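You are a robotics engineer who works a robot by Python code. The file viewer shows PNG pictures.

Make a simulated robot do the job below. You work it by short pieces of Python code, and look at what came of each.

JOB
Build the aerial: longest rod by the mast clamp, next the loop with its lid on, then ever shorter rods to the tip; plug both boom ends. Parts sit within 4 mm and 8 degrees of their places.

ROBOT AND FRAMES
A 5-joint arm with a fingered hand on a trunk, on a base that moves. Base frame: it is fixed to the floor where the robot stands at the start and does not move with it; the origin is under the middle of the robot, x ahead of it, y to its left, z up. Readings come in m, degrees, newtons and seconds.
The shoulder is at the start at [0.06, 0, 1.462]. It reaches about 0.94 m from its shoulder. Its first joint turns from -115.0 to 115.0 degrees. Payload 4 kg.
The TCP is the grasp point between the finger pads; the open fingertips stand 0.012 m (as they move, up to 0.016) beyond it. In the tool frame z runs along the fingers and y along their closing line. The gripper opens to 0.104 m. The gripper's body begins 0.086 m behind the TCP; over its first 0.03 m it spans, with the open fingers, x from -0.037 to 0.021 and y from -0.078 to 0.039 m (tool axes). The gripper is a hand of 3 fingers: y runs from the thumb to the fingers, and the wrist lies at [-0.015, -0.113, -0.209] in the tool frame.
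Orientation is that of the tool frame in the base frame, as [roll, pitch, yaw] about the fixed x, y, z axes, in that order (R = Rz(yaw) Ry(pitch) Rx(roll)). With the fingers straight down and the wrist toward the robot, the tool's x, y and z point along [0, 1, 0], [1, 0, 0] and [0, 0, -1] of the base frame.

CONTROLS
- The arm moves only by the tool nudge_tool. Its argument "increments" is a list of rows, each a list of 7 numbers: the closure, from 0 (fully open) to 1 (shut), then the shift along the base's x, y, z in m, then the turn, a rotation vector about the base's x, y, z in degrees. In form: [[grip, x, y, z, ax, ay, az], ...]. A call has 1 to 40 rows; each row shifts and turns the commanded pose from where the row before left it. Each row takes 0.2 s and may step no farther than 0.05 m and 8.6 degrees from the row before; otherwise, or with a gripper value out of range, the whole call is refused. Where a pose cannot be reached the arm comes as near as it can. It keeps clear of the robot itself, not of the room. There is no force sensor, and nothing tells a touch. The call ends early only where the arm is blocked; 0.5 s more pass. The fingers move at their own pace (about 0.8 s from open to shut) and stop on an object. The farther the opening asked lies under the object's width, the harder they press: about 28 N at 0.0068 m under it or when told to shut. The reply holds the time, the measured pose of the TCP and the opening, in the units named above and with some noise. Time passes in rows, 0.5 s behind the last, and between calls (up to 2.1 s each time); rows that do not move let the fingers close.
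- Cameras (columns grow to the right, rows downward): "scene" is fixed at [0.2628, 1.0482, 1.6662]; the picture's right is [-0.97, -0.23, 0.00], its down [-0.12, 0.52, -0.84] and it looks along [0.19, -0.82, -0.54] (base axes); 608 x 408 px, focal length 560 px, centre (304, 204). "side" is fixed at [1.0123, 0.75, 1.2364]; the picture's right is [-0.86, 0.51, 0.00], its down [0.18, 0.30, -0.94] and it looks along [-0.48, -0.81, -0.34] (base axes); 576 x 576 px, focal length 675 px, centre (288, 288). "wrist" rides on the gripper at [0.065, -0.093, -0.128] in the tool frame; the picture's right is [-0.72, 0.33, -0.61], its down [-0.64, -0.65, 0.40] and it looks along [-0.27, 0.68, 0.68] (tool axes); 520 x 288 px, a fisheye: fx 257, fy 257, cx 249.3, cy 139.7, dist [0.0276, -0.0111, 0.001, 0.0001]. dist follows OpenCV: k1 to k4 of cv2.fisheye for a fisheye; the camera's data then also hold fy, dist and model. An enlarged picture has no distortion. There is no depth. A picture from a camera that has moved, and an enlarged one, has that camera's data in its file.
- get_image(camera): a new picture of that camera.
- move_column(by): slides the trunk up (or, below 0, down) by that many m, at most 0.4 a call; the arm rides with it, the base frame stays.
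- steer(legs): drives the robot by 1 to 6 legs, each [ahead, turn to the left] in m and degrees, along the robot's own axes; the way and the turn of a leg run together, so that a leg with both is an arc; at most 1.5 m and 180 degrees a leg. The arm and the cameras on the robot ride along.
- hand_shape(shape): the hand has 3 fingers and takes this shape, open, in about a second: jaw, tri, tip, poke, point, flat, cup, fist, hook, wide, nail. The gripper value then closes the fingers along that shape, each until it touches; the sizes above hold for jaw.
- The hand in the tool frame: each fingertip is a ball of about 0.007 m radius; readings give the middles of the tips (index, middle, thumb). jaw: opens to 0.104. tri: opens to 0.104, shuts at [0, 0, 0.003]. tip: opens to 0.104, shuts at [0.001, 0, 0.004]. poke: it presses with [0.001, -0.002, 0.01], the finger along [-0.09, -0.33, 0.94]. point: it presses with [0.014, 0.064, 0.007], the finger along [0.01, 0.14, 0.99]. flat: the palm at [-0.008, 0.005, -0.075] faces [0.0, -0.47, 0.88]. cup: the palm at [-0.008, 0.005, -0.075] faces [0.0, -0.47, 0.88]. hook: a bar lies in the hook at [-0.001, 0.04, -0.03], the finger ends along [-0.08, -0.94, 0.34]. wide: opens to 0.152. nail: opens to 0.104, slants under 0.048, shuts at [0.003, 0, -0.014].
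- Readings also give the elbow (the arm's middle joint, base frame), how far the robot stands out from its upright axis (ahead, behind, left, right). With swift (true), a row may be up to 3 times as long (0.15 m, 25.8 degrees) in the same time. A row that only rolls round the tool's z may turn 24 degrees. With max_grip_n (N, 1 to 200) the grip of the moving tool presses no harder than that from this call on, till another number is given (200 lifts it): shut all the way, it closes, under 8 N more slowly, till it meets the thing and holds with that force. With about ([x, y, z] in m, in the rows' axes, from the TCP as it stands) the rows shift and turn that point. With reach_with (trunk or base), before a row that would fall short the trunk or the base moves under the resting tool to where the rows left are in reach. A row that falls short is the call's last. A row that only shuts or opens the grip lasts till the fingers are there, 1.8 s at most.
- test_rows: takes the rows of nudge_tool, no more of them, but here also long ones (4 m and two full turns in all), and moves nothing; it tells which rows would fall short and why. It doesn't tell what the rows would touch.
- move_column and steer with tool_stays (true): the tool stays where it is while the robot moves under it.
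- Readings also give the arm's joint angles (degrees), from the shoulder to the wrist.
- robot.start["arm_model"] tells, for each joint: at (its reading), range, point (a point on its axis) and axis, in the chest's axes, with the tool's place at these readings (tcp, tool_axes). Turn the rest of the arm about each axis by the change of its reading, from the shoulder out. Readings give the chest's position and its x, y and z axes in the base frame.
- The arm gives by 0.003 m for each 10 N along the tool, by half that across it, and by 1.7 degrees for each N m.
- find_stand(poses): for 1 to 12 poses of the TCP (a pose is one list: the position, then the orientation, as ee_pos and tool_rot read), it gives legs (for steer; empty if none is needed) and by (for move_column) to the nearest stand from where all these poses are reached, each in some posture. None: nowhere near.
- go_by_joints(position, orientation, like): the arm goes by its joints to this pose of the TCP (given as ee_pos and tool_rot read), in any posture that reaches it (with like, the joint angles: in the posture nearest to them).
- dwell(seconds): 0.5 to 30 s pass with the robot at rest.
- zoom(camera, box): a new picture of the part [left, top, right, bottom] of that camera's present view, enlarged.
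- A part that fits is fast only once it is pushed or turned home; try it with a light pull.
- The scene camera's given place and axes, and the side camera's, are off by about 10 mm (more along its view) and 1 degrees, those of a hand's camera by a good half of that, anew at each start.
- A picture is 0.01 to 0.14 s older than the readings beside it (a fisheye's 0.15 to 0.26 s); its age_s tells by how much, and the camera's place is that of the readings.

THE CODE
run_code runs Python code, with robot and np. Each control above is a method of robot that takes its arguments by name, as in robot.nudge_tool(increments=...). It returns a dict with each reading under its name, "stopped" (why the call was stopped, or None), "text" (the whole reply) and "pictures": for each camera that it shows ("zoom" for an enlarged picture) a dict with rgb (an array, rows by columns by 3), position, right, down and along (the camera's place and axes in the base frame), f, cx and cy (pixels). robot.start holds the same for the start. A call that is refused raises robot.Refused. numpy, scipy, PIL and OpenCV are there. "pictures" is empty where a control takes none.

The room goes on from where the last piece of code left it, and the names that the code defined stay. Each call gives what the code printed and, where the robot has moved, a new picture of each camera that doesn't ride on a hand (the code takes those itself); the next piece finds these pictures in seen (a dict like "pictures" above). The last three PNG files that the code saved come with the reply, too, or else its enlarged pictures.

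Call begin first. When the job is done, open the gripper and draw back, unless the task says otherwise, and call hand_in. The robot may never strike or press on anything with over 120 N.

Request:
begin()

```text
The code runs in /workdir/runs/start0.
clock: 0.0
ee_pos: [0.1877, -0.2572, 1.0206]
tool_rot: [152.3, -2.4, 21.9]
finger_gap: 0.1035
shape: jaw
fingertips: [[0.0067, 0.0573, 0.0035], [-0.011, 0.0586, 0.0043], [0.0, -0.0586, 0.0023]]
joint angles: [67.1, 92.9, 0.0, 137.5, 0.0, -115.2, 2.6]
elbow: [0.1924, -0.3099, 1.4118]
trunk travel left (down, up): [-0.975, 0.015]
robot x, y, heading: [-0.0022, -0.0006, 0.1]
stands out: [0.286, 0.286, 0.326, 0.393]
chest position: [-0.0003, -0.0008, 1.4617]
chest axes: [[1.0, 0.0, 0.0], [0.0, 1.0, 0.0], [0.0, 0.0, 1.0]]
at 0 s; pictures: scene, side
```

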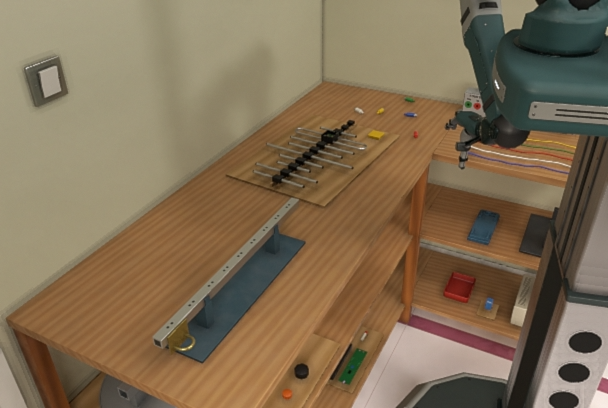

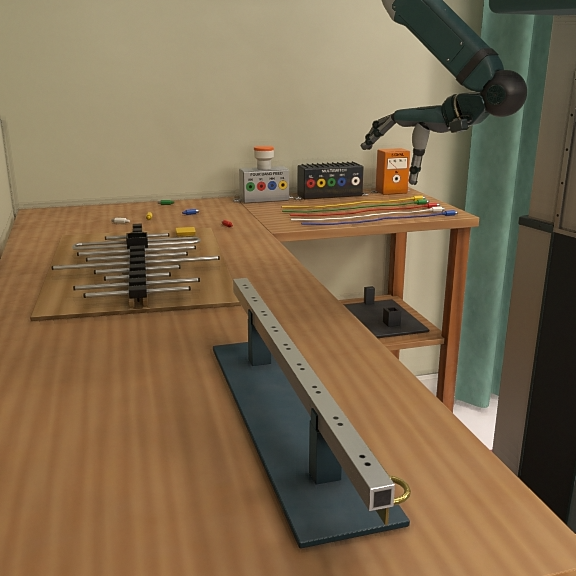

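```python
import json
print({k:v for k,v in robot.start.items() if k not in ('pictures','text')})
for k,p in robot.start['pictures'].items():
    print(k,{a:b for a,b in p.items() if a!='rgb'})
from PIL import Image
def save(p,name): Image.fromarray(p['rgb']).save(name)
z=robot.zoom(camera='scene',box=[220,90,430,220]); save(z['pictures']['zoom'],'a.png'); print(z['text'], z['pictures']['zoom']['rgb'].shape)
z=robot.zoom(camera='side',box=[20,160,260,330]); save(z['pictures']['zoom'],'b.png')
z=robot.zoom(camera='scene',box=[130,180,330,380]); save(z['pictures']['zoom'],'c.png')
```

```text
{'stopped': None, 'clock': 0.0, 'ee_pos': [0.1877, -0.2572, 1.0206], 'tool_rot': [152.3, -2.4, 21.9], 'finger_gap': 0.1035, 'shape': 'jaw', 'fingertips': [[0.0067, 0.0573, 0.0035], [-0.011, 0.0586, 0.0043], [0.0, -0.0586, 0.0023]], 'joint angles': [67.1, 92.9, 0.0, 137.5, 0.0, -115.2, 2.6], 'elbow': [0.1924, -0.3099, 1.4118], 'trunk travel left (down, up)': [-0.975, 0.015], 'robot x, y, heading': [-0.0022, -0.0006, 0.1], 'stands out': [0.286, 0.286, 0.326, 0.393], 'chest position': [-0.0003, -0.0008, 1.4617], 'chest axes': [[1.0, 0.0, 0.0], [0.0, 1.0, 0.0], [0.0, 0.0, 1.0]], 'arm_model': {'at': [67.09, 92.89, 0.0, 137.49, 0.0, -115.17, 2.59], 'range': [[-112.0, 112.0], [-18.0, 155.0], [0.0, 0.0], [2.0, 147.0], [0.0, 0.0], [-115.0, 115.0], [-172.0, 172.0]], 'point': [[0.06, 0.0, -0.0999], [0.06, 0.0001, 0.0001], [0.0996, -0.0936, -0.0051], [0.1912, -0.3104, -0.0544], [0.1664, -0.2519, -0.1555], [0.0941, -0.0808, -0.3093], [0.1188, -0.1391, -0.3391]], 'axis': [[0.0, 0.0, -1.0], [0.9211, 0.3892, 0.0], [0.0, 0.0, 0.0], [0.9211, 0.3892, 0.0], [0.0, 0.0, 0.0], [0.9211, 0.3892, 0.0], [0.3521, -0.8334, -0.4259]], 'slides': [False, False, False, False, False, False, False], 'tcp': [0.1867, -0.2569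, -0.4409], 'tool_axes': [[0.9277, 0.3711, 0.0409], [0.3109, -0.8287, 0.4655], [0.2067, -0.4191, -0.8841]]}}
scene {'position': array([0.2628, 1.0482, 1.6662]), 'right': array([-0.9741, -0.226 ,  0.    ]), 'down': array([-0.1214,  0.5234, -0.8434]), 'along': array([ 0.1906, -0.8216, -0.5373]), 'f': 560.5, 'cx': 304.0, 'cy': 204.0, 'age_s': 0.073}
wrist {'position': array([ 0.1909, -0.1013,  1.094 ]), 'right': array([-0.6929, -0.2802,  0.6643]), 'down': array([-0.7135,  0.1344, -0.6876]), 'along': array([ 0.1034, -0.9505, -0.293 ]), 'f': 257.0, 'cx': 249.3, 'cy': 139.7, 'fy': 257.0, 'dist': array([ 0.0276, -0.0111,  0.001 ,  0.0001]), 'model': 'fisheye', 'age_s': 0.224}
side {'position': array([1.0123, 0.75  , 1.2364]), 'right': array([-0.8601,  0.5101,  0.    ]), 'down': array([ 0.1752,  0.2955, -0.9391]), 'along': array([-0.4791, -0.8078, -0.3435]), 'f': 675.3, 'cx': 288.0, 'cy': 288.0, 'age_s': 0.069}
2.90 times; it has an f, cx and cy of its own (408, 608, 3)
at 0 s; pictures: a.png, b.png, c.png
```

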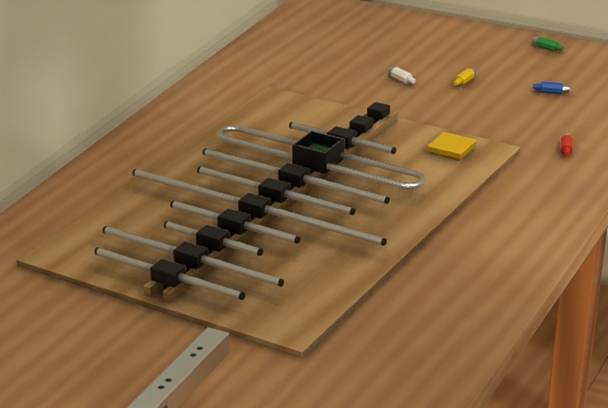

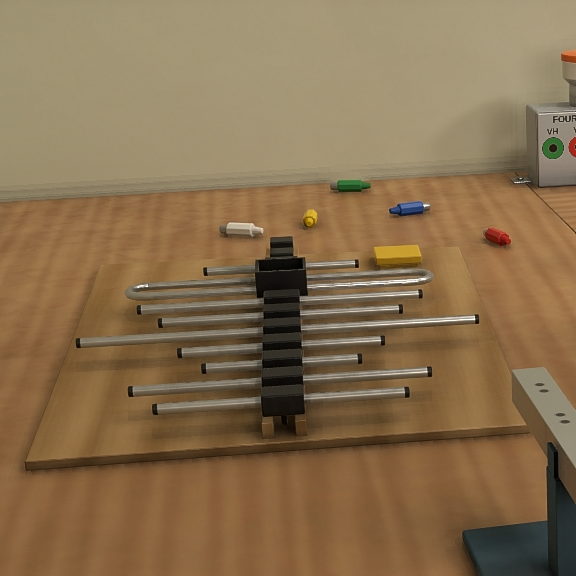

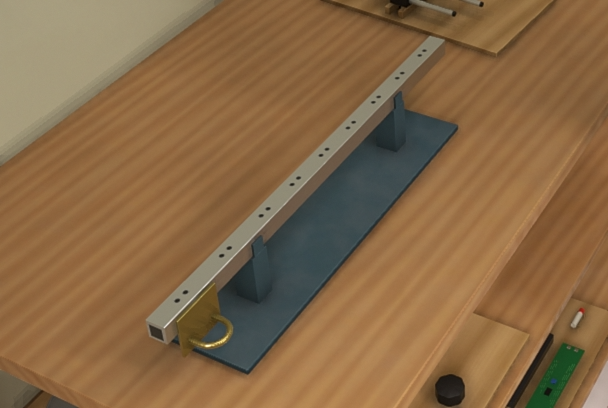

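```python
z=robot.zoom(camera='scene',box=[310,110,400,170]); save(z['pictures']['zoom'],'a.png')
z=robot.zoom(camera='side',box=[90,215,190,315]); save(z['pictures']['zoom'],'b.png')
z=robot.zoom(camera='side',box=[320,420,430,530]); save(z['pictures']['zoom'],'c.png')
```

```text
at 0 s; pictures: a.png, b.png, c.png
```

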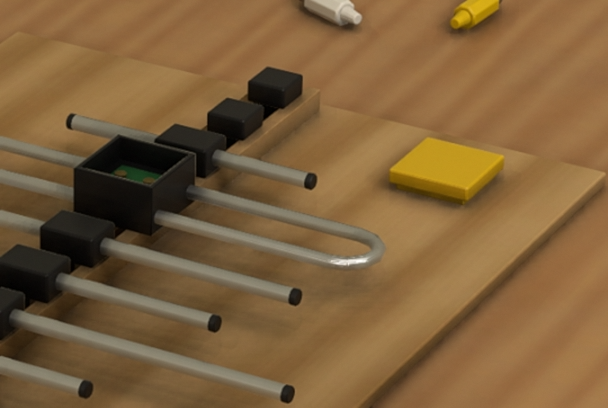

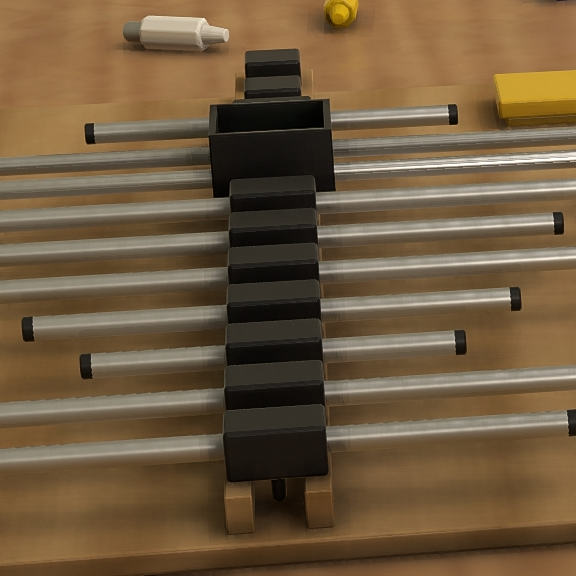

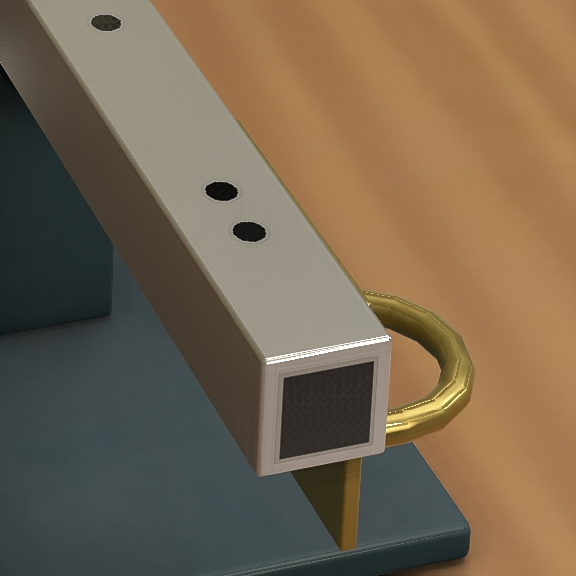

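```python
z=robot.zoom(camera='scene',box=[245,150,335,210]); save(z['pictures']['zoom'],'a.png')
z=robot.zoom(camera='side',box=[210,265,310,365]); save(z['pictures']['zoom'],'b.png')
z=robot.get_image(camera='wrist'); save(z['pictures']['wrist'],'c.png')
```

```text
at 0 s; pictures: a.png, b.png, c.png
```

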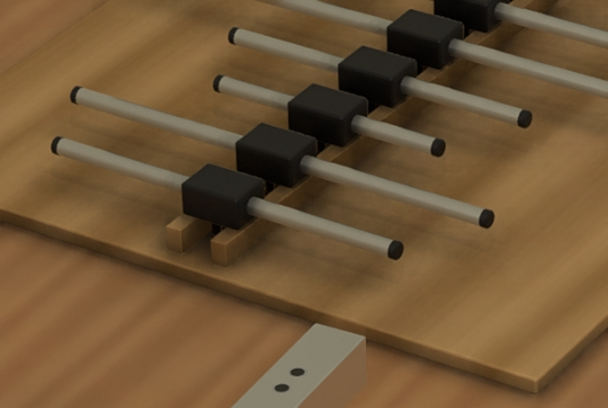

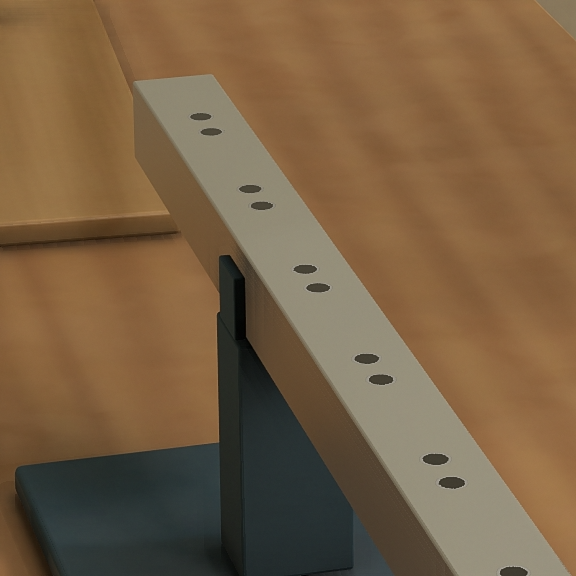

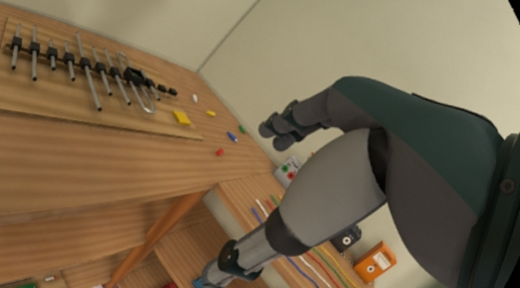

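```python
import cv2
from scipy.spatial.transform import Rotation as Rot
np.set_printoptions(precision=4,suppress=True,linewidth=160)
SC=robot.start['pictures']['scene']; SD=robot.start['pictures']['side']
def ray(p,u,v):
    x=(u-p['cx'])/p['f']; y=(v-p['cy'])/p.get('fy',p['f'])
    if p.get('model')=='fisheye':
        td=np.hypot(x,y); k=p['dist']; t=td
        for _ in range(20):
            t=td/(1+k[0]*t**2+k[1]*t**4+k[2]*t**6+k[3]*t**8)
        d=np.array([np.sin(t)*x/max(td,1e-9),np.sin(t)*y/max(td,1e-9),np.cos(t)])
    else: d=np.array([x,y,1.])
    d=d[0]*np.array(p['right'])+d[1]*np.array(p['down'])+d[2]*np.array(p['along'])
    return np.array(p['position'],float),d/np.linalg.norm(d)
def proj(p,X):
    X=np.atleast_2d(X)-np.array(p['position'])
    c=np.stack([X@np.array(p['right']),X@np.array(p['down']),X@np.array(p['along'])],1)
    if p.get('model')=='fisheye':
        r=np.hypot(c[:,0],c[:,1]); t=np.arctan2(r,c[:,2]); k=p['dist']
        td=t*(1+k[0]*t**2+k[1]*t**4+k[2]*t**6+k[3]*t**8)
        x=c[:,0]/np.maximum(r,1e-12)*td; y=c[:,1]/np.maximum(r,1e-12)*td
    else: x=c[:,0]/c[:,2]; y=c[:,1]/c[:,2]
    return np.squeeze(np.stack([p['cx']+p['f']*x,p['cy']+p.get('fy',p['f'])*y],1))
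def tri(rays):
    A=np.zeros((3,3));b=np.zeros(3)
    for o,d in rays:
        M=np.eye(3)-np.outer(d,d);A+=M;b+=M@o
    X=np.linalg.solve(A,b)
    return X,[float(np.linalg.norm((np.eye(3)-np.outer(d,d))@(X-o))) for o,d in rays]
def onz(p,u,v,z):
    o,d=ray(p,u,v); return o+d*(z-o[2])/d[2]
def Z(cam,box): return robot.zoom(camera=cam,box=box)['pictures']['zoom']
a=Z('scene',[220,90,430,220]); b=Z('side',[20,160,260,330]); c=Z('scene',[130,180,330,380]); d=Z('side',[320,420,430,530]); e=Z('side',[210,265,310,365]); f=Z('scene',[245,150,335,210])
print({k:v for k,v in a.items() if k!='rgb'})
for n,r in {
 'tray near-wall corner':[ray(a,18,263),ray(b,26,463)],
 'tray far robot corner':[ray(a,520,147),ray(b,459,247)],
 'rod1 wall tip':[ray(a,97,251),ray(b,155,409)],
 'rod1 robot tip':[ray(a,241,296),ray(b,407,392)],
 'long wall tip':[ray(a,134,173),ray(b,78,343)],
 'long robot tip':[ray(a,383,242),ray(b,477,319)],
 'last wall tip':[ray(a,291,125),ray(b,205,271)],
 'last robot tip':[ray(a,393,150),ray(b,357,264)],
 'lid':[ray(a,452,142),ray(b,397,250)],
 'hole1a':[ray(c,177,300),ray(d,249,231)],
 'hole1b':[ray(c,185,292),ray(d,221,191)],
 'hole9a':[ray(f,282,388),ray(e,211,131)],
 'hole9b':[ray(f,297,372),ray(e,201,116)],
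 'base corner':[ray(c,247,370),ray(SD,410,520)],
 }.items():
    print(n,*tri(r))
print(onz(SC,432,155,0.85),onz(SC,260,408,0.85),onz(SC,7,320,0.85),onz(SC,323,82,.85))
```

```text
{'position': array([0.2628, 1.0482, 1.6662]), 'right': array([-0.9741, -0.226 ,  0.    ]), 'down': array([-0.1214,  0.5234, -0.8434]), 'along': array([ 0.1906, -0.8216, -0.5373]), 'f': 1622.7, 'cx': 243.2, 'cy': 345.9, 'age_s': 0.073}
tray near-wall corner [ 0.8471 -0.3905  0.794 ] [0.0017086351533325333, 0.0017086351533328918]
tray far robot corner [ 0.3377 -0.7759  0.8005] [0.008935667639733524, 0.008935667639733679]
rod1 wall tip [ 0.7549 -0.3877  0.8199] [0.0036122692258801006, 0.003612269225880048]
rod1 robot tip [ 0.583  -0.3262  0.8216] [0.004773152084215093, 0.004773152084215238]
long wall tip [ 0.7684 -0.5747  0.8199] [0.003908279291419391, 0.003908279291419254]
long robot tip [ 0.4596 -0.4672  0.8221] [0.006150713846112182, 0.006150713846112271]
last wall tip [ 0.6156 -0.7387  0.8208] [0.005910234160328744, 0.005910234160328521]
last robot tip [ 0.4822 -0.6916  0.8216] [0.007649691228664321, 0.0076496912286641155]
lid [ 0.4183 -0.7467  0.8137] [0.007402052607679461, 0.007402052607679667]
hole1a [0.6938 0.3486 0.8872] [0.002320520563111787, 0.00232052056311183]
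hole1b [0.6909 0.3369 0.8872] [0.0021922905203460514, 0.0021922905203460566]
hole9a [ 0.5764 -0.1112  0.8878] [0.00341241954496959, 0.00341241954496976]
hole9b [ 0.5735 -0.1228  0.888 ] [0.0035662915529161353, 0.0035662915529162827]
base corner [0.6349 0.3438 0.8005] [0.003200198433682633, 0.003200198433682832]
[ 0.2254 -0.5698  0.85  ] [0.4783 0.4552 0.85  ] [1.0444 0.3677 0.85  ] [ 0.6874 -1.1282  0.85  ]
at 0 s; pictures: 014_zoom.png, 015_zoom.png, 016_zoom.png
```

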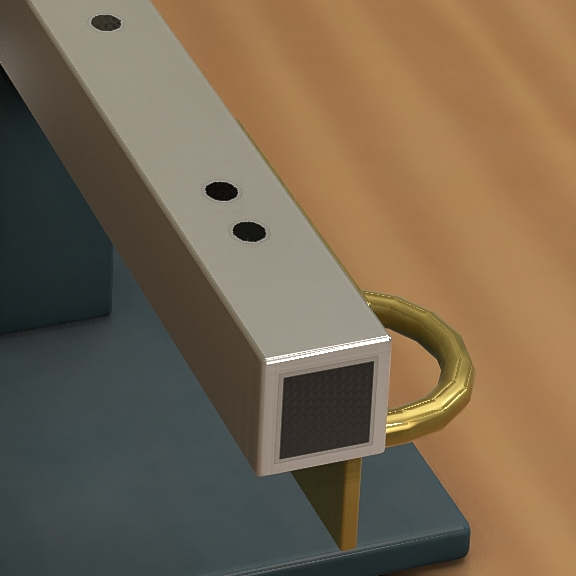

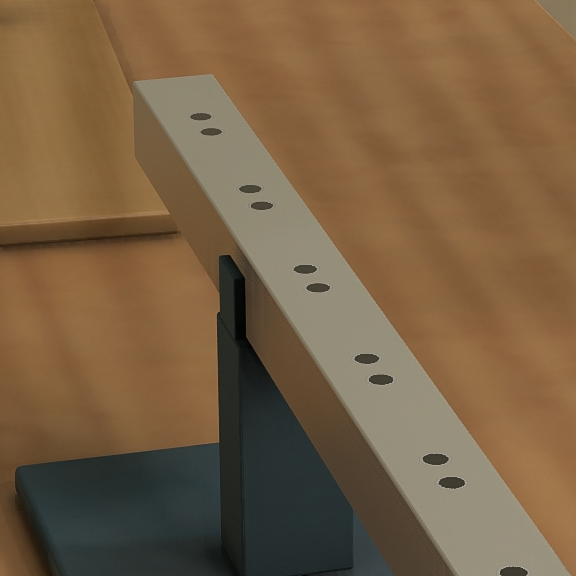

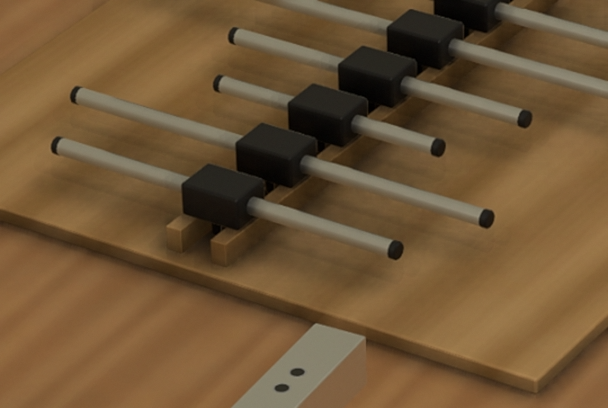

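```python
AM=robot.start['arm_model']
JI=[0,1,3,5,6]
def fk_chest(q):
    # q: 5 angles in deg
    R=np.eye(3);t=np.zeros(3); pts=[]
    for j,qq in zip(JI,q):
        ax=np.array(AM['axis'][j]);ax=ax/np.linalg.norm(ax);p=np.array(AM['point'][j])
        pts.append(R@p+t)
        Rj=Rot.from_rotvec(ax*np.radians(qq-AM['at'][j])).as_matrix()
        t=R@(p-Rj@p)+t; R=R@Rj
    T=np.array(AM['tool_axes']).T
    return R@np.array(AM['tcp'])+t, R@T, pts
p,R,pts=fk_chest([0,0,0,0,0]); print(p,R,pts,sep='\n')
print(np.array(AM['tool_axes']).T, Rot.from_euler('xyz',robot.start['tool_rot'],degrees=True).as_matrix())
print('edge',onz(SC,432,155,0.79),onz(SC,260,408,0.79),onz(SC,7,320,0.79),onz(SC,323,82,.79), onz(SD,287,241,.79), onz(SD,575,538,.79), onz(SD,480,218,.79))
save(Z('scene',[280,200,608,408]),'a.png'); save(Z('side',[350,80,470,200]),'b.png'); save(Z('scene',[430,95,540,175]),'c.png')
```

```text
[0.0953 0.0151 0.9295]
[[ 0.0001 -0.7987  0.6018]
 [ 1.     -0.      0.    ]
 [-0.      0.6019  0.7986]]
[array([ 0.06  ,  0.    , -0.0999]), array([0.0599, 0.    , 0.0001]), array([0.0973, 0.    , 0.3395]), array([ 0.06  , -0.    ,  0.6941]), array([0.06  , 0.    , 0.7641])]
[[ 0.9277  0.3109  0.2067]
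 [ 0.3711 -0.8287 -0.4191]
 [ 0.0409  0.4655 -0.8841]] [[ 0.927   0.3122  0.2078]
 [ 0.3727 -0.8288 -0.4175]
 [ 0.0419  0.4644 -0.8846]]
edge [ 0.2227 -0.6888  0.79  ] [0.4941 0.4116 0.79  ] [1.1018 0.3176 0.79  ] [ 0.7186 -1.2881  0.79  ] [ 0.2258 -0.5807  0.79  ] [0.5087 0.4389 0.79  ] [-0.333  -0.5075  0.79  ]
at 0 s; pictures: a.png, b.png, c.png
```

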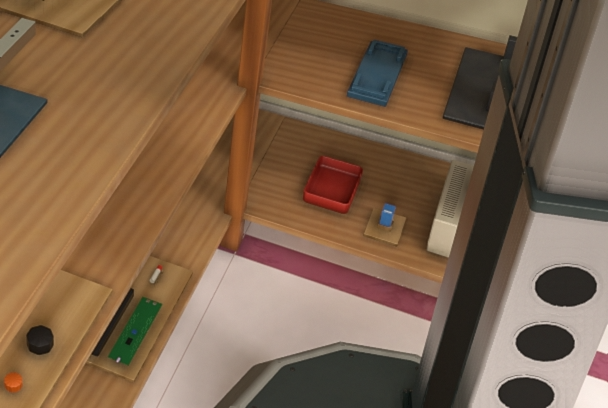

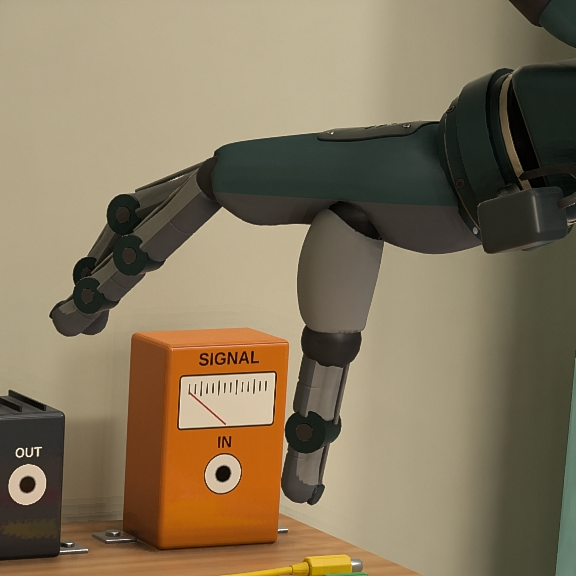

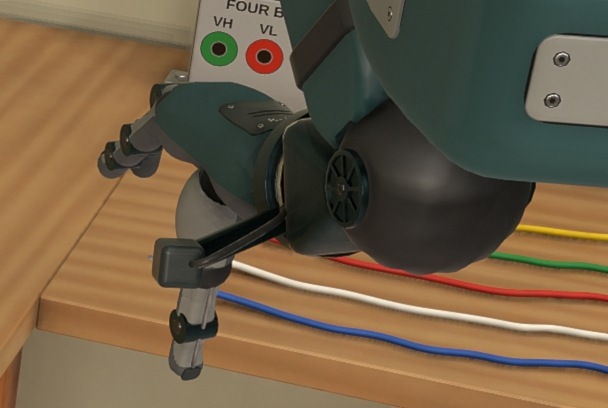

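```python
rs=[robot.get_image(camera='wrist') for _ in range(8)]
for r in rs: print(r['clock'],r['ee_pos'],r['tool_rot'],r['joint angles'],r['robot x, y, heading'],r['chest position'],r['pictures']['wrist']['position'],r['pictures']['wrist']['along'])
r=robot.nudge_tool(increments=[[0.72,0,0,0,0,0,0]]); print(r['text'])
save(Z('side',[350,80,470,200]),'b.png'); save(Z('scene',[430,95,540,175]),'c.png'); save(robot.get_image(camera='wrist')['pictures']['wrist'],'a.png')
```

```text
Traceback (most recent call last):
  File "code6", line 3, in <module>
    for r in rs: print(r['clock'],r['ee_pos'],r['tool_rot'],r['joint angles'],r['robot x, y, heading'],r['chest position'],r['pictures']['wrist']['position'],r['pictures']['wrist']['along'])
                       ~^^^^^^^^^
KeyError: 'clock'
at 0 s; pictures: none, as the robot has not moved
```

```python
print(rs[0].keys(), rs[0]['text'])
for r in rs: print(r['pictures']['wrist']['position'],r['pictures']['wrist']['along'])
rs=[robot.dwell(seconds=0.5) for _ in range(6)]
for r in rs: print(r['clock'],r['ee_pos'],r['tool_rot'],r['joint angles'],r['robot x, y, heading'],r['chest position'])
r=robot.nudge_tool(increments=[[0.72,0,0,0,0,0,0]]); print(r['text'], r['pictures'].keys())
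save(Z('side',[350,80,470,200]),'b.png'); save(Z('scene',[430,95,540,175]),'c.png'); save(robot.get_image(camera='wrist')['pictures']['wrist'],'a.png')
```

```text
dict_keys(['stopped', 'text', 'taken', 'pictures']) taken
[ 0.1909 -0.1013  1.094 ] [ 0.1034 -0.9505 -0.293 ]
[ 0.1909 -0.1013  1.094 ] [ 0.1034 -0.9505 -0.293 ]
[ 0.1909 -0.1013  1.094 ] [ 0.1034 -0.9505 -0.293 ]
[ 0.1909 -0.1013  1.094 ] [ 0.1034 -0.9505 -0.293 ]
[ 0.1909 -0.1013  1.094 ] [ 0.1034 -0.9505 -0.293 ]
[ 0.1909 -0.1013  1.094 ] [ 0.1034 -0.9505 -0.293 ]
[ 0.1909 -0.1013  1.094 ] [ 0.1034 -0.9505 -0.293 ]
[ 0.1909 -0.1013  1.094 ] [ 0.1034 -0.9505 -0.293 ]
0.5 [0.1877, -0.2573, 1.0206] [152.3, -2.4, 21.9] [67.1, 92.9, 0.0, 137.5, 0.0, -115.2, 2.6] [-0.0022, -0.0006, 0.1] [-0.0003, -0.0008, 1.4617]
1.0 [0.1877, -0.2572, 1.0206] [152.3, -2.4, 21.9] [67.1, 92.9, 0.0, 137.5, 0.0, -115.2, 2.6] [-0.0022, -0.0006, 0.1] [-0.0003, -0.0008, 1.4617]
1.5 [0.1877, -0.2572, 1.0206] [152.3, -2.4, 21.9] [67.1, 92.9, 0.0, 137.5, 0.0, -115.2, 2.6] [-0.0022, -0.0006, 0.1] [-0.0003, -0.0008, 1.4617]
2.0 [0.1877, -0.2573, 1.0206] [152.3, -2.4, 21.9] [67.1, 92.9, 0.0, 137.5, 0.0, -115.2, 2.6] [-0.0022, -0.0006, 0.1] [-0.0003, -0.0008, 1.4617]
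2.5 [0.1877, -0.2573, 1.0206] [152.3, -2.4, 21.9] [67.1, 92.9, 0.0, 137.5, 0.0, -115.2, 2.6] [-0.0022, -0.0006, 0.1] [-0.0003, -0.0008, 1.4617]
3.1 [0.1877, -0.2572, 1.0206] [152.3, -2.4, 21.9] [67.1, 92.9, 0.0, 137.5, 0.0, -115.2, 2.6] [-0.0022, -0.0006, 0.1] [-0.0003, -0.0008, 1.4617]
clock: 5.0
ee_pos: [0.1877, -0.2573, 1.0206]
tool_rot: [152.3, -2.4, 21.9]
finger_gap: 0.028
shape: jaw
fingertips: [[0.0059, 0.0175, 0.003], [-0.0108, 0.0201, 0.0027], [-0.0002, -0.018, 0.0021]]
joint angles: [67.1, 92.9, 0.0, 137.5, 0.0, -115.2, 2.6]
elbow: [0.1924, -0.3099, 1.4118]
joints allow a turn about the tool's z of: [0.0, 0.0]
trunk travel left (down, up): [-0.975, 0.015]
robot x, y, heading: [-0.0022, -0.0006, 0.1]
stands out: [0.286, 0.286, 0.326, 0.393]
chest position: [-0.0003, -0.0008, 1.4617]
chest axes: [[1.0, 0.0, 0.0], [0.0, 1.0, 0.0], [0.0, 0.0, 1.0]] dict_keys([])
at 5 s; pictures: scene, side, b.png, c.png, a.png
```

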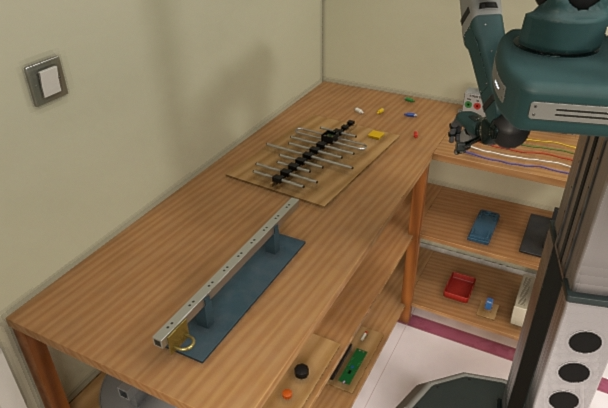

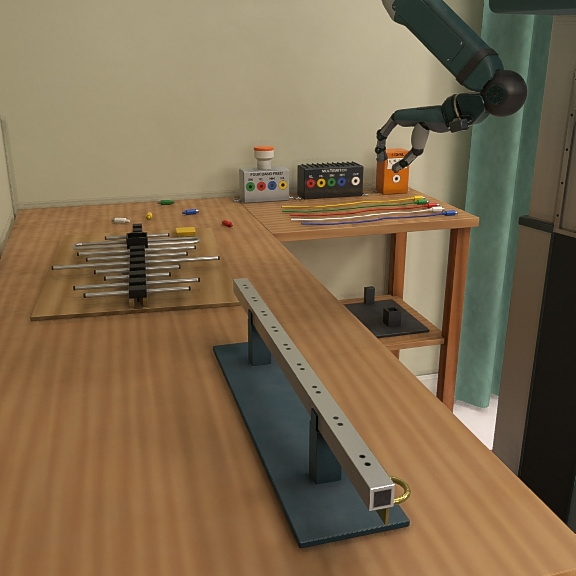

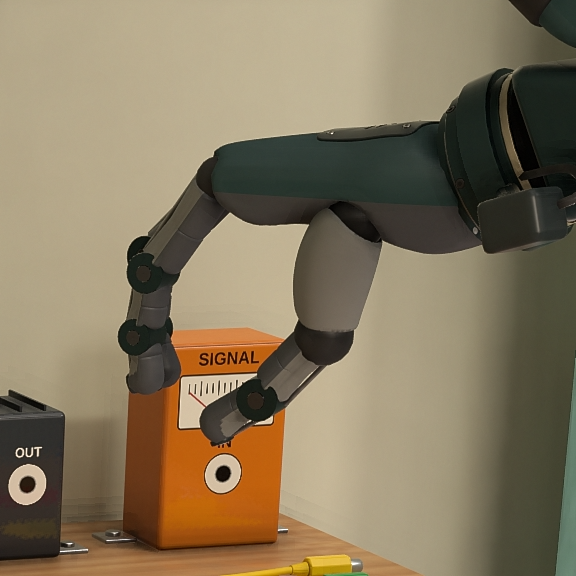

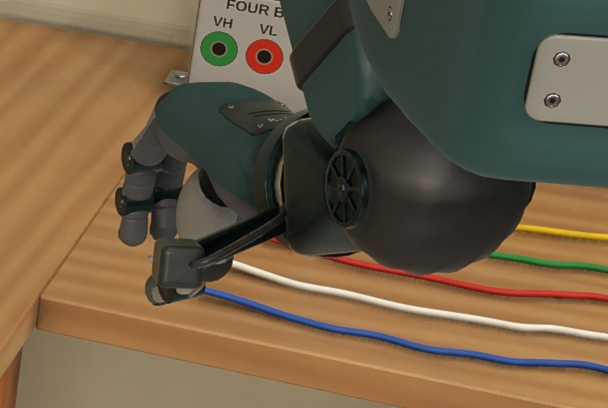

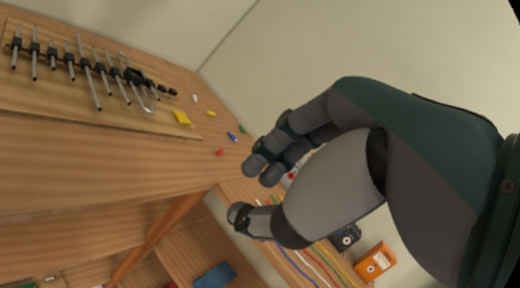

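```python
from scipy.optimize import least_squares
ST={'r':r,'grip':0.72}
LO=np.array([-112,-18,2,-115,-172.]);HI=np.array([112,155,147,115,172.])
def upd(r):
    if 'ee_pos' in r: ST['r']=r
    return r
def curq(r=None):
    r=r or ST['r']; return np.array(r['joint angles'])[JI]
def curR(r=None):
    r=r or ST['r']; return Rot.from_euler('xyz',r['tool_rot'],degrees=True).as_matrix()
def curP(r=None):
    r=r or ST['r']; return np.array(r['ee_pos'])
def Rz(a): return Rot.from_euler('z',a,degrees=True).as_matrix()
def chest(r=None):
    r=r or ST['r']; return np.array(r['chest position']),Rz(r['robot x, y, heading'][2])
def fk(q,ch=None):
    c,Rc=ch or chest(); p,R,pts=fk_chest(q); return c+Rc@p,Rc@R,[c+Rc@x for x in pts]
def ik(P,Rd,q0=None,ch=None,w=(1,1,1)):
    # w: weights of the orientation error about base axes or a 3x3 matrix
    q0=curq() if q0 is None else q0
    W=np.diag(w) if np.ndim(w)==1 else np.array(w)
    def f(q):
        p,R,_=fk(q,ch); return np.r_[(p-P)*1000*10, W@Rot.from_matrix(R@Rd.T).as_rotvec(degrees=True)]
    s=least_squares(f,np.clip(q0,LO+.01,HI-.01),bounds=(LO-0.3,HI+0.3))
    p,R,_=fk(s.x,ch)
    return s.x,np.linalg.norm(p-P),Rot.from_matrix(R@Rd.T).as_rotvec(degrees=True)
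def rows_from(poses,P0,R0,grip):
    rows=[]
    for p,R in poses:
        rows.append([grip,*map(float,p-P0),*map(float,Rot.from_matrix(R@R0.T).as_rotvec(degrees=True))]); P0,R0=p,R
    return rows
def jpath(q1,dp=0.035,da=6):
    q0=curq(); n=1
    while True:
        ps=[fk(q0+(q1-q0)*i/n)[:2] for i in range(n+1)]
        if all(np.linalg.norm(ps[i+1][0]-ps[i][0])<dp and Rot.from_matrix(ps[i+1][1]@ps[i][1].T).magnitude()<np.radians(da) for i in range(n)): return ps
        n+=1
def show(r=None):
    r=r or ST['r']; print('t',r['clock'],'stop',r['stopped'],'P',r['ee_pos'],'rot',r['tool_rot'],'gap',r['finger_gap'],'q',curq(r),'base',r['robot x, y, heading'],'cz',r['chest position'][2])
def run_rows(rows,**k):
    for i in range(0,len(rows),40):
        r=upd(robot.nudge_tool(increments=rows[i:i+40],**k))
        if r['stopped']: print('STOPPED',r['stopped']); break
    return r
def movej(q1,**k):
    ps=jpath(np.array(q1,float),**k); rows=rows_from(ps[1:],*ps[0],ST['grip']); return run_rows(rows)
TA=15.5
Nn=np.array([np.cos(np.radians(TA)),-np.sin(np.radians(TA)),0]);Uu=np.array([np.sin(np.radians(TA)),np.cos(np.radians(TA)),0]);Zz=np.array([0,0,1.])
print(fk(curq())[0],curP())
# look pose: fingers down over boom
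def Rdown(az): return Rz(az)@np.array([[0,1,0],[1,0,0],[0,0,-1.]]).T
q,e,eo=ik(np.array([0.55,-0.05,1.05]),Rdown(-7),q0=[7,90,90,0,0]); print(q,e,eo)
ps=jpath(q); print(len(ps)); print(np.array([p for p,_ in ps]))
print(robot.test_rows(increments=rows_from(ps[1:],*ps[0],0.72))['text'])
```

```text
[ 0.1868 -0.2573  1.0209] [ 0.1877 -0.2573  1.0206]
[  7.5702  58.2175 116.307  -31.5238  -0.3938] 1.883239664686678e-07 [-0.2322  0.0305 -0.1619]
17
[[ 0.1868 -0.2573  1.0209]
 [ 0.2092 -0.2608  1.0129]
 [ 0.2327 -0.2626  1.0062]
 [ 0.2572 -0.2625  1.0007]
 [ 0.2823 -0.2604  0.9964]
 [ 0.308  -0.256   0.9935]
 [ 0.334  -0.2494  0.9918]
 [ 0.36   -0.2403  0.9915]
 [ 0.3858 -0.2287  0.9926]
 [ 0.4111 -0.2146  0.995 ]
 [ 0.4356 -0.198   0.9988]
 [ 0.4591 -0.1789  1.0039]
 [ 0.4811 -0.1574  1.0104]
 [ 0.5015 -0.1336  1.0183]
 [ 0.52   -0.1077  1.0276]
 [ 0.5362 -0.0797  1.0381]
 [ 0.55   -0.05    1.05  ]]
every row is in reach
fingertips at the last pose, as now bent (base frame): [[0.568, -0.046, 1.047], [0.568, -0.063, 1.047], [0.532, -0.047, 1.048]]
at 5 s; pictures: scene, side
```

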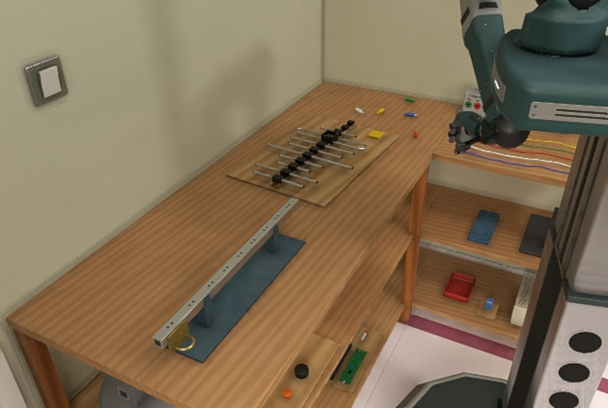

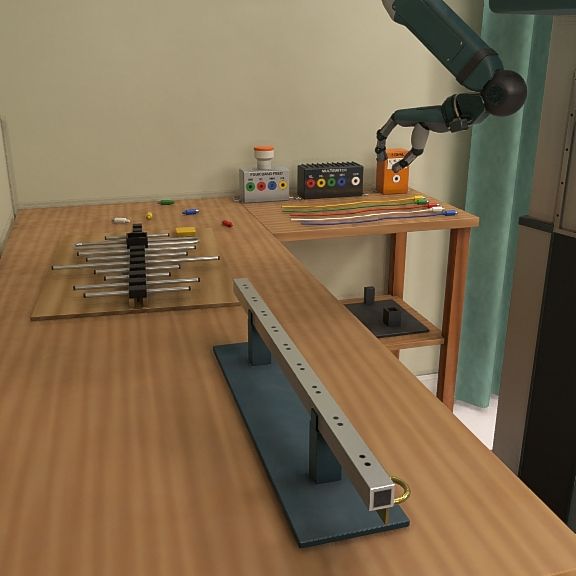

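```python
r=movej(q); show(); print(fk(curq())[0])
def W():
    return robot.get_image(camera='wrist')['pictures']['wrist']
w=W(); save(w,'a.png')
zz=Z('wrist',[100,0,360,144]); print({k:v for k,v in zz.items() if k!='rgb'}, zz['rgb'].shape); save(zz,'b.png')
print({k:v for k,v in w.items() if k!='rgb'})
```

```text
t 9.2 stop None P [0.5502, -0.0466, 1.0502] rot [179.9, 0.2, 82.9] gap 0.0295 q [  7.3  58.3 116.4 -31.9  -0.3] base [-0.0022, -0.0006, 0.1] cz 1.4617
[ 0.5501 -0.0477  1.0498]
{'position': array([0.4648, 0.0313, 1.1769]), 'right': array([ 0.2337, -0.7515,  0.6169]), 'down': array([-0.7255, -0.5572, -0.4041]), 'along': array([ 0.6474, -0.3531, -0.6754]), 'f': 420.0, 'cx': 306.3, 'cy': 399.3, 'age_s': 0.223} (520, 520, 3)
{'position': array([0.4648, 0.0313, 1.1769]), 'right': array([ 0.2337, -0.7515,  0.6169]), 'down': array([-0.7255, -0.5572, -0.4041]), 'along': array([ 0.6474, -0.3531, -0.6754]), 'f': 257.0, 'cx': 249.3, 'cy': 139.7, 'fy': 257.0, 'dist': array([ 0.0276, -0.0111,  0.001 ,  0.0001]), 'model': 'fisheye', 'age_s': 0.223}
at 9 s; pictures: scene, side, a.png, b.png
```

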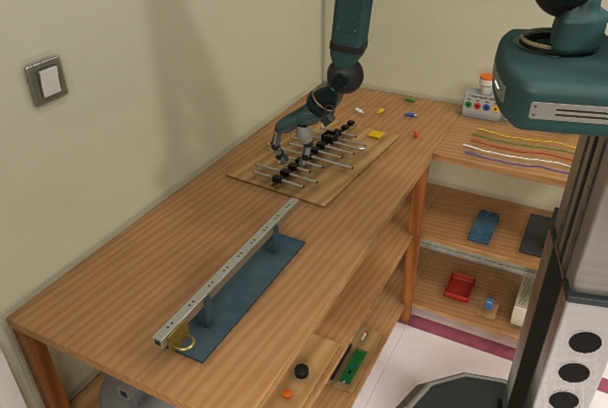

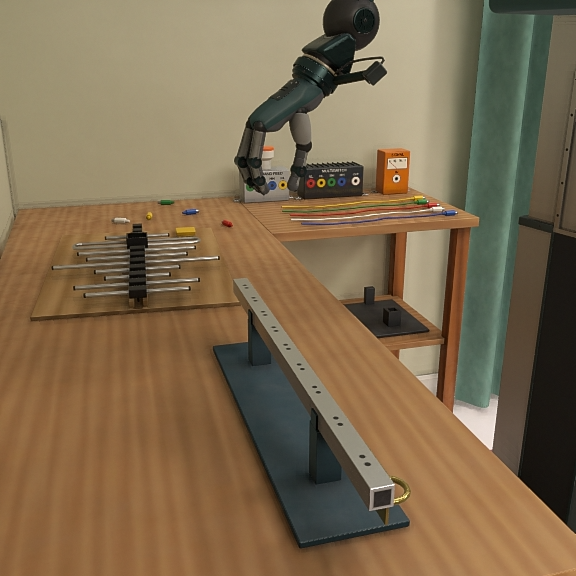

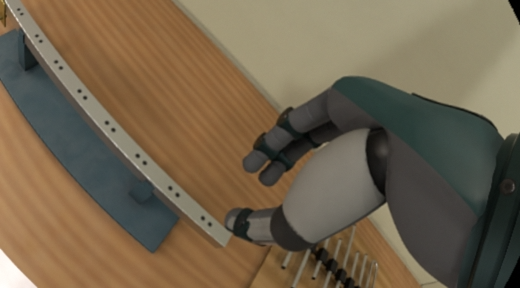

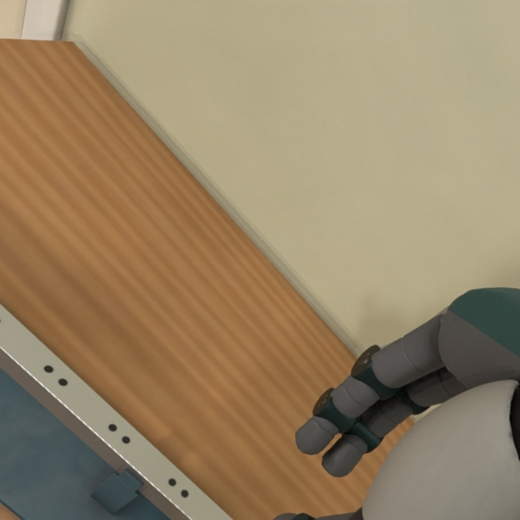

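```python
FULL={'scene':(608,408),'side':(576,576),'wrist':(520,288)}
def zoom_at(cam,X,k=6,base=None):
    base=base or {'scene':SC,'side':SD}.get(cam) or W()
    u,v=proj(base,X); Wd,Ht=FULL[cam]
    hw,hh=Wd/k/2,Ht/k/2
    if cam=='wrist': hw=hh=Wd/k/2
    u=np.clip(u,hw,Wd-hw); v=np.clip(v,hh,Ht-hh)
    return Z(cam,[float(u-hw),float(v-hh),float(u+hw),float(v+hh)])
def blobs(p,amin=20,amax=4000,rel=0.62):
    g=cv2.cvtColor(p['rgb'],cv2.COLOR_RGB2GRAY).astype(np.float32); g=cv2.GaussianBlur(g,(0,0),0.8)
    bg=cv2.morphologyEx(g,cv2.MORPH_CLOSE,cv2.getStructuringElement(cv2.MORPH_ELLIPSE,(55,55)))
    m=(g<bg*rel).astype(np.uint8)
    n,lab,st,ce=cv2.connectedComponentsWithStats(m); out=[]
    for i in range(1,n):
        x,y,w_,h_,a=st[i]
        if a<amin or a>amax or x<2 or y<2 or x+w_>g.shape[1]-2 or y+h_>g.shape[0]-2: continue
        ys,xs=np.nonzero(lab==i); C=np.cov(np.stack([xs,ys])); ev=np.linalg.eigvalsh(C)
        if ev[0]<=0: continue
        fill=a/(4*np.pi*np.sqrt(ev[0]*ev[1]))
        if fill<0.93 or ev[1]/ev[0]>16: continue
        ring=cv2.dilate((lab==i).astype(np.uint8),np.ones((9,9),np.uint8))-cv2.dilate((lab==i).astype(np.uint8),np.ones((5,5),np.uint8))
        col=p['rgb'][ring>0].mean(0)
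        if col[0]-col[2]>0.33*col[0] or col.mean()<70: continue
        out.append((ce[i][0],ce[i][1],a))
    return np.array(out).reshape(-1,3)
H1=np.array([0.6924,0.3428,0.8872]);H9=np.array([0.575,-0.117,0.8879])
for cam in ['scene','side']:
    pts=[]
    for s in np.linspace(0,1,6):
        z=zoom_at(cam,H1+(H9-H1)*s,6)
        for u,v,a in blobs(z):
            pts.append(onz(z,u,v,0.8875))
    pts=np.array(pts); d=(pts-H1)@(H9-H1)/np.linalg.norm(H9-H1)
    print(cam,np.sort(d).round(4))
```

```text
scene [-0.0448 -0.0039 -0.0039  0.0084  0.0084  0.065   0.065   0.0773  0.0773  0.0774  0.132   0.1321  0.1444  0.1444  0.1888  0.1889  0.1889  0.2012  0.2012
  0.2013  0.2457  0.2457  0.2458  0.2581  0.2582  0.2582  0.3027  0.3028  0.3028  0.3152  0.3153  0.3153  0.3153  0.3599  0.3599  0.36    0.3724  0.3724
  0.3724  0.4172  0.4172  0.4173  0.4297  0.4297  0.4298  0.4746  0.4746  0.487   0.4871]
side [-0.01    0.0022  0.0584  0.0584  0.0706  0.0706  0.1248  0.1248  0.137   0.137   0.1808  0.1808  0.1808  0.1929  0.193   0.193   0.2368  0.2368  0.2368
  0.2489  0.2489  0.2489  0.2926  0.2927  0.2927  0.2927  0.3048  0.3048  0.3049  0.3049  0.3485  0.3485  0.3486  0.3607  0.3607  0.3607  0.4042  0.4043
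  0.4043  0.4164  0.4164  0.4165  0.46    0.46    0.4601  0.4721  0.4722]
at 9 s; pictures: 054_zoom.png, 055_zoom.png, 056_zoom.png
```

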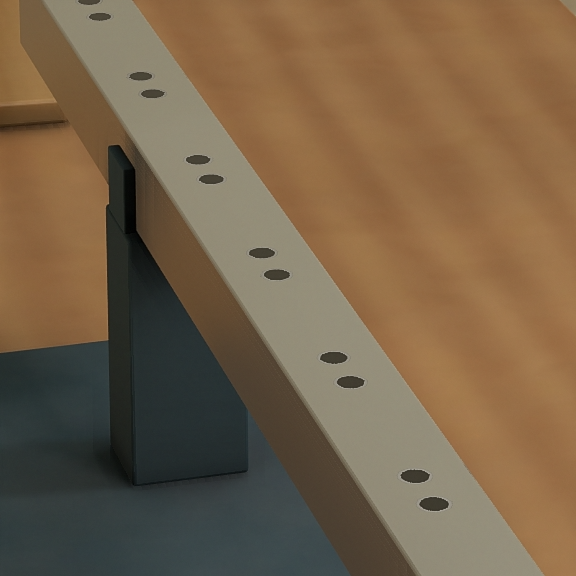

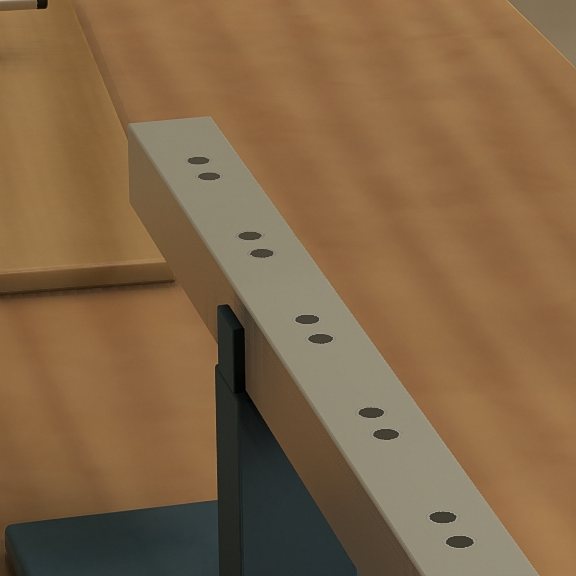

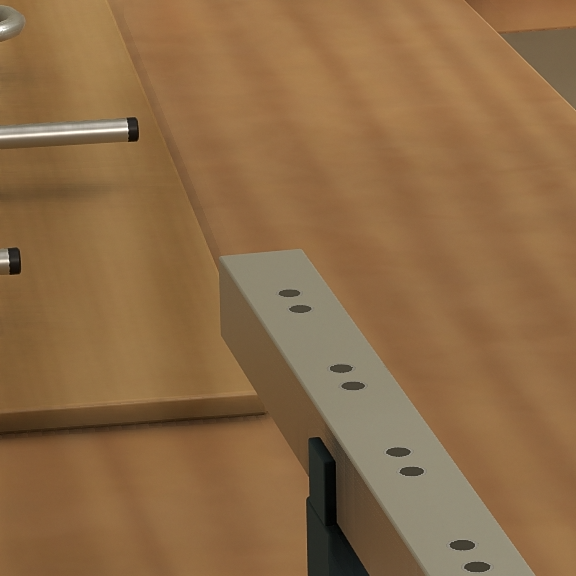

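```python
S0=np.array([0,0.0675,0.1335]+[0.1335+0.0555*i for i in range(1,7)])
BD=(H9-H1);BD[2]=0;BD/=np.linalg.norm(BD)
def holes_guess():
    return np.array([H1+BD*(s*1.012+d) for s in S0 for d in (-0.006,0.006)])
HG=holes_guess()
def camR(p):
    M=np.stack([p['right'],p['down'],p['along']],1); u,_,vt=np.linalg.svd(M); return u@vt
def detect_holes(cam,HG,k=3.5,corr=lambda p:p,verbose=True):
    base={'scene':SC,'side':SD}.get(cam) or W()
    uv=proj(corr(base),HG); Wd,Ht=FULL[cam]
    ang=np.degrees(np.arccos(((HG-base['position'])@base['along'])/np.linalg.norm(HG-base['position'],axis=1)))
    vis=[i for i in range(0,18,2) if 8<uv[i,0]<Wd-8 and 8<uv[i,1]<Ht-8 and ang[i]<52]
    det=[];done=set()
    for i in vis:
        if i in done: continue
        z=zoom_at(cam,HG[i],k,corr(base)); zc=corr(z)
        pu=proj(zc,HG); h,w_=z['rgb'].shape[:2]
        for j in vis:
            if 50<pu[j,0]<w_-50 and 50<pu[j,1]<h-50: done.add(j)
        for u,v,a in blobs(z,amin=12):
            det.append((onz(zc,u,v,HG[0,2]),(u-z['cx'])/z['f'],(v-z['cy'])/z['f'],z))
    if not det: return []
    P=np.array([d[0] for d in det]); out={}
    for i in range(0,18,2):
        c=(HG[i]+HG[i+1])/2
        near=[j for j in range(len(det)) if np.linalg.norm(P[j]-c)<0.026]
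        if len(near)<2: continue
        s=P[near]@BD
        lo=[near[j] for j in range(len(near)) if s[j]<s.min()+0.002]; hi=[near[j] for j in range(len(near)) if s[j]>s.max()-0.002]
        if not 0.0105<s.max()-s.min()<0.014 or len(lo)+len(hi)!=len(near): continue
        for idx,g in ((i,lo),(i+1,hi)):
            out[idx]=(np.mean([det[j][1] for j in g]),np.mean([det[j][2] for j in g]))
    if verbose: print(cam,sorted(out))
    return [dict(cam=cam,pos=np.array(det[0][3]['position']),R=camR(det[0][3]),id=('h',i),xy=np.array(v),r=ST['r']) for i,v in out.items()]
OBS=detect_holes('scene',HG,6)+detect_holes('side',HG,6)+detect_holes('wrist',HG)
def q_for(P,pitch,roll,q0=None):
    # pitch: angle of roll axis from straight up (180=down)
    def f(x):
        q=np.array([x[0],x[1],x[2],pitch-x[1]-x[2],roll]); return (fk(q)[0]-P)*1000
    q0=curq() if q0 is None else q0
    s=least_squares(f,q0[:3]); x=s.x
    return np.array([x[0],x[1],x[2],pitch-x[1]-x[2],roll]),np.linalg.norm(s.fun)
plan=[([0.58,0.0,0.99],160,0),([0.6,0.1,0.98],165,50),([0.6,0.15,0.99],170,-60),([0.62,0.25,1.0],150,-40),([0.6,0.05,1.0],180,90),([0.58,-0.05,0.99],175,-100),([0.62,0.2,0.98],145,30)]
for P,pi,ro in plan:
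    q,e=q_for(np.array(P),pi,ro); p,R,pts=fk(q); print(q,e,'cam z',(p+R@[0.065,-0.093,-0.128])[2], 'wrist',pts[3])
```

```text
scene [0, 1, 2, 3, 4, 5, 6, 7, 8, 9, 10, 11, 12, 13, 14, 15, 16, 17]
side [0, 1, 2, 3, 4, 5, 6, 7, 8, 9, 10, 11, 12, 13, 14, 15, 16, 17]
wrist [2, 3, 4, 5, 6, 7, 8, 9, 10, 11, 12, 13, 14, 15, 16, 17]
[ 1.6754 68.7485 93.6283 -2.3769  0.    ] 8.537439486357236e-11 cam z 1.139601589752911 wrist [ 0.5323 -0.0139  1.2233]
[-6.6306 72.6485 86.1322  6.2194 50.    ] 2.486410087150353e-13 cam z 1.146154526181217 wrist [0.5545 0.0575 1.2103]
[-17.8521  74.9955  74.4458  20.5587 -60.    ] 6.167634375334525e-10 cam z 1.1362613634694814 wrist [0.5828 0.1686 1.2272]
[-25.0561  73.434   79.997   -3.431  -40.    ] 1.491996046281482e-09 cam z 1.1171722988185278 wrist [0.5376 0.2235 1.2223]
[-1.5381 71.2927 81.949  26.7583 90.    ] 2.482534153247273e-13 cam z 1.1582033820991722 wrist [0.5859 0.0142 1.2354]
[   1.392    71.2759   85.1422   18.5819 -100.    ] 8.326672684688674e-14 cam z 1.1419783986368306 wrist [ 0.569  -0.0124  1.2253]
[-16.6553  74.9779  87.7749 -17.7528  30.    ] 2.5438405243138007e-13 cam z 1.1295977493564273 wrist [0.5177 0.137  1.1861]
at 9 s; pictures: 066_zoom.png, 067_zoom.png, 068_zoom.png
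```

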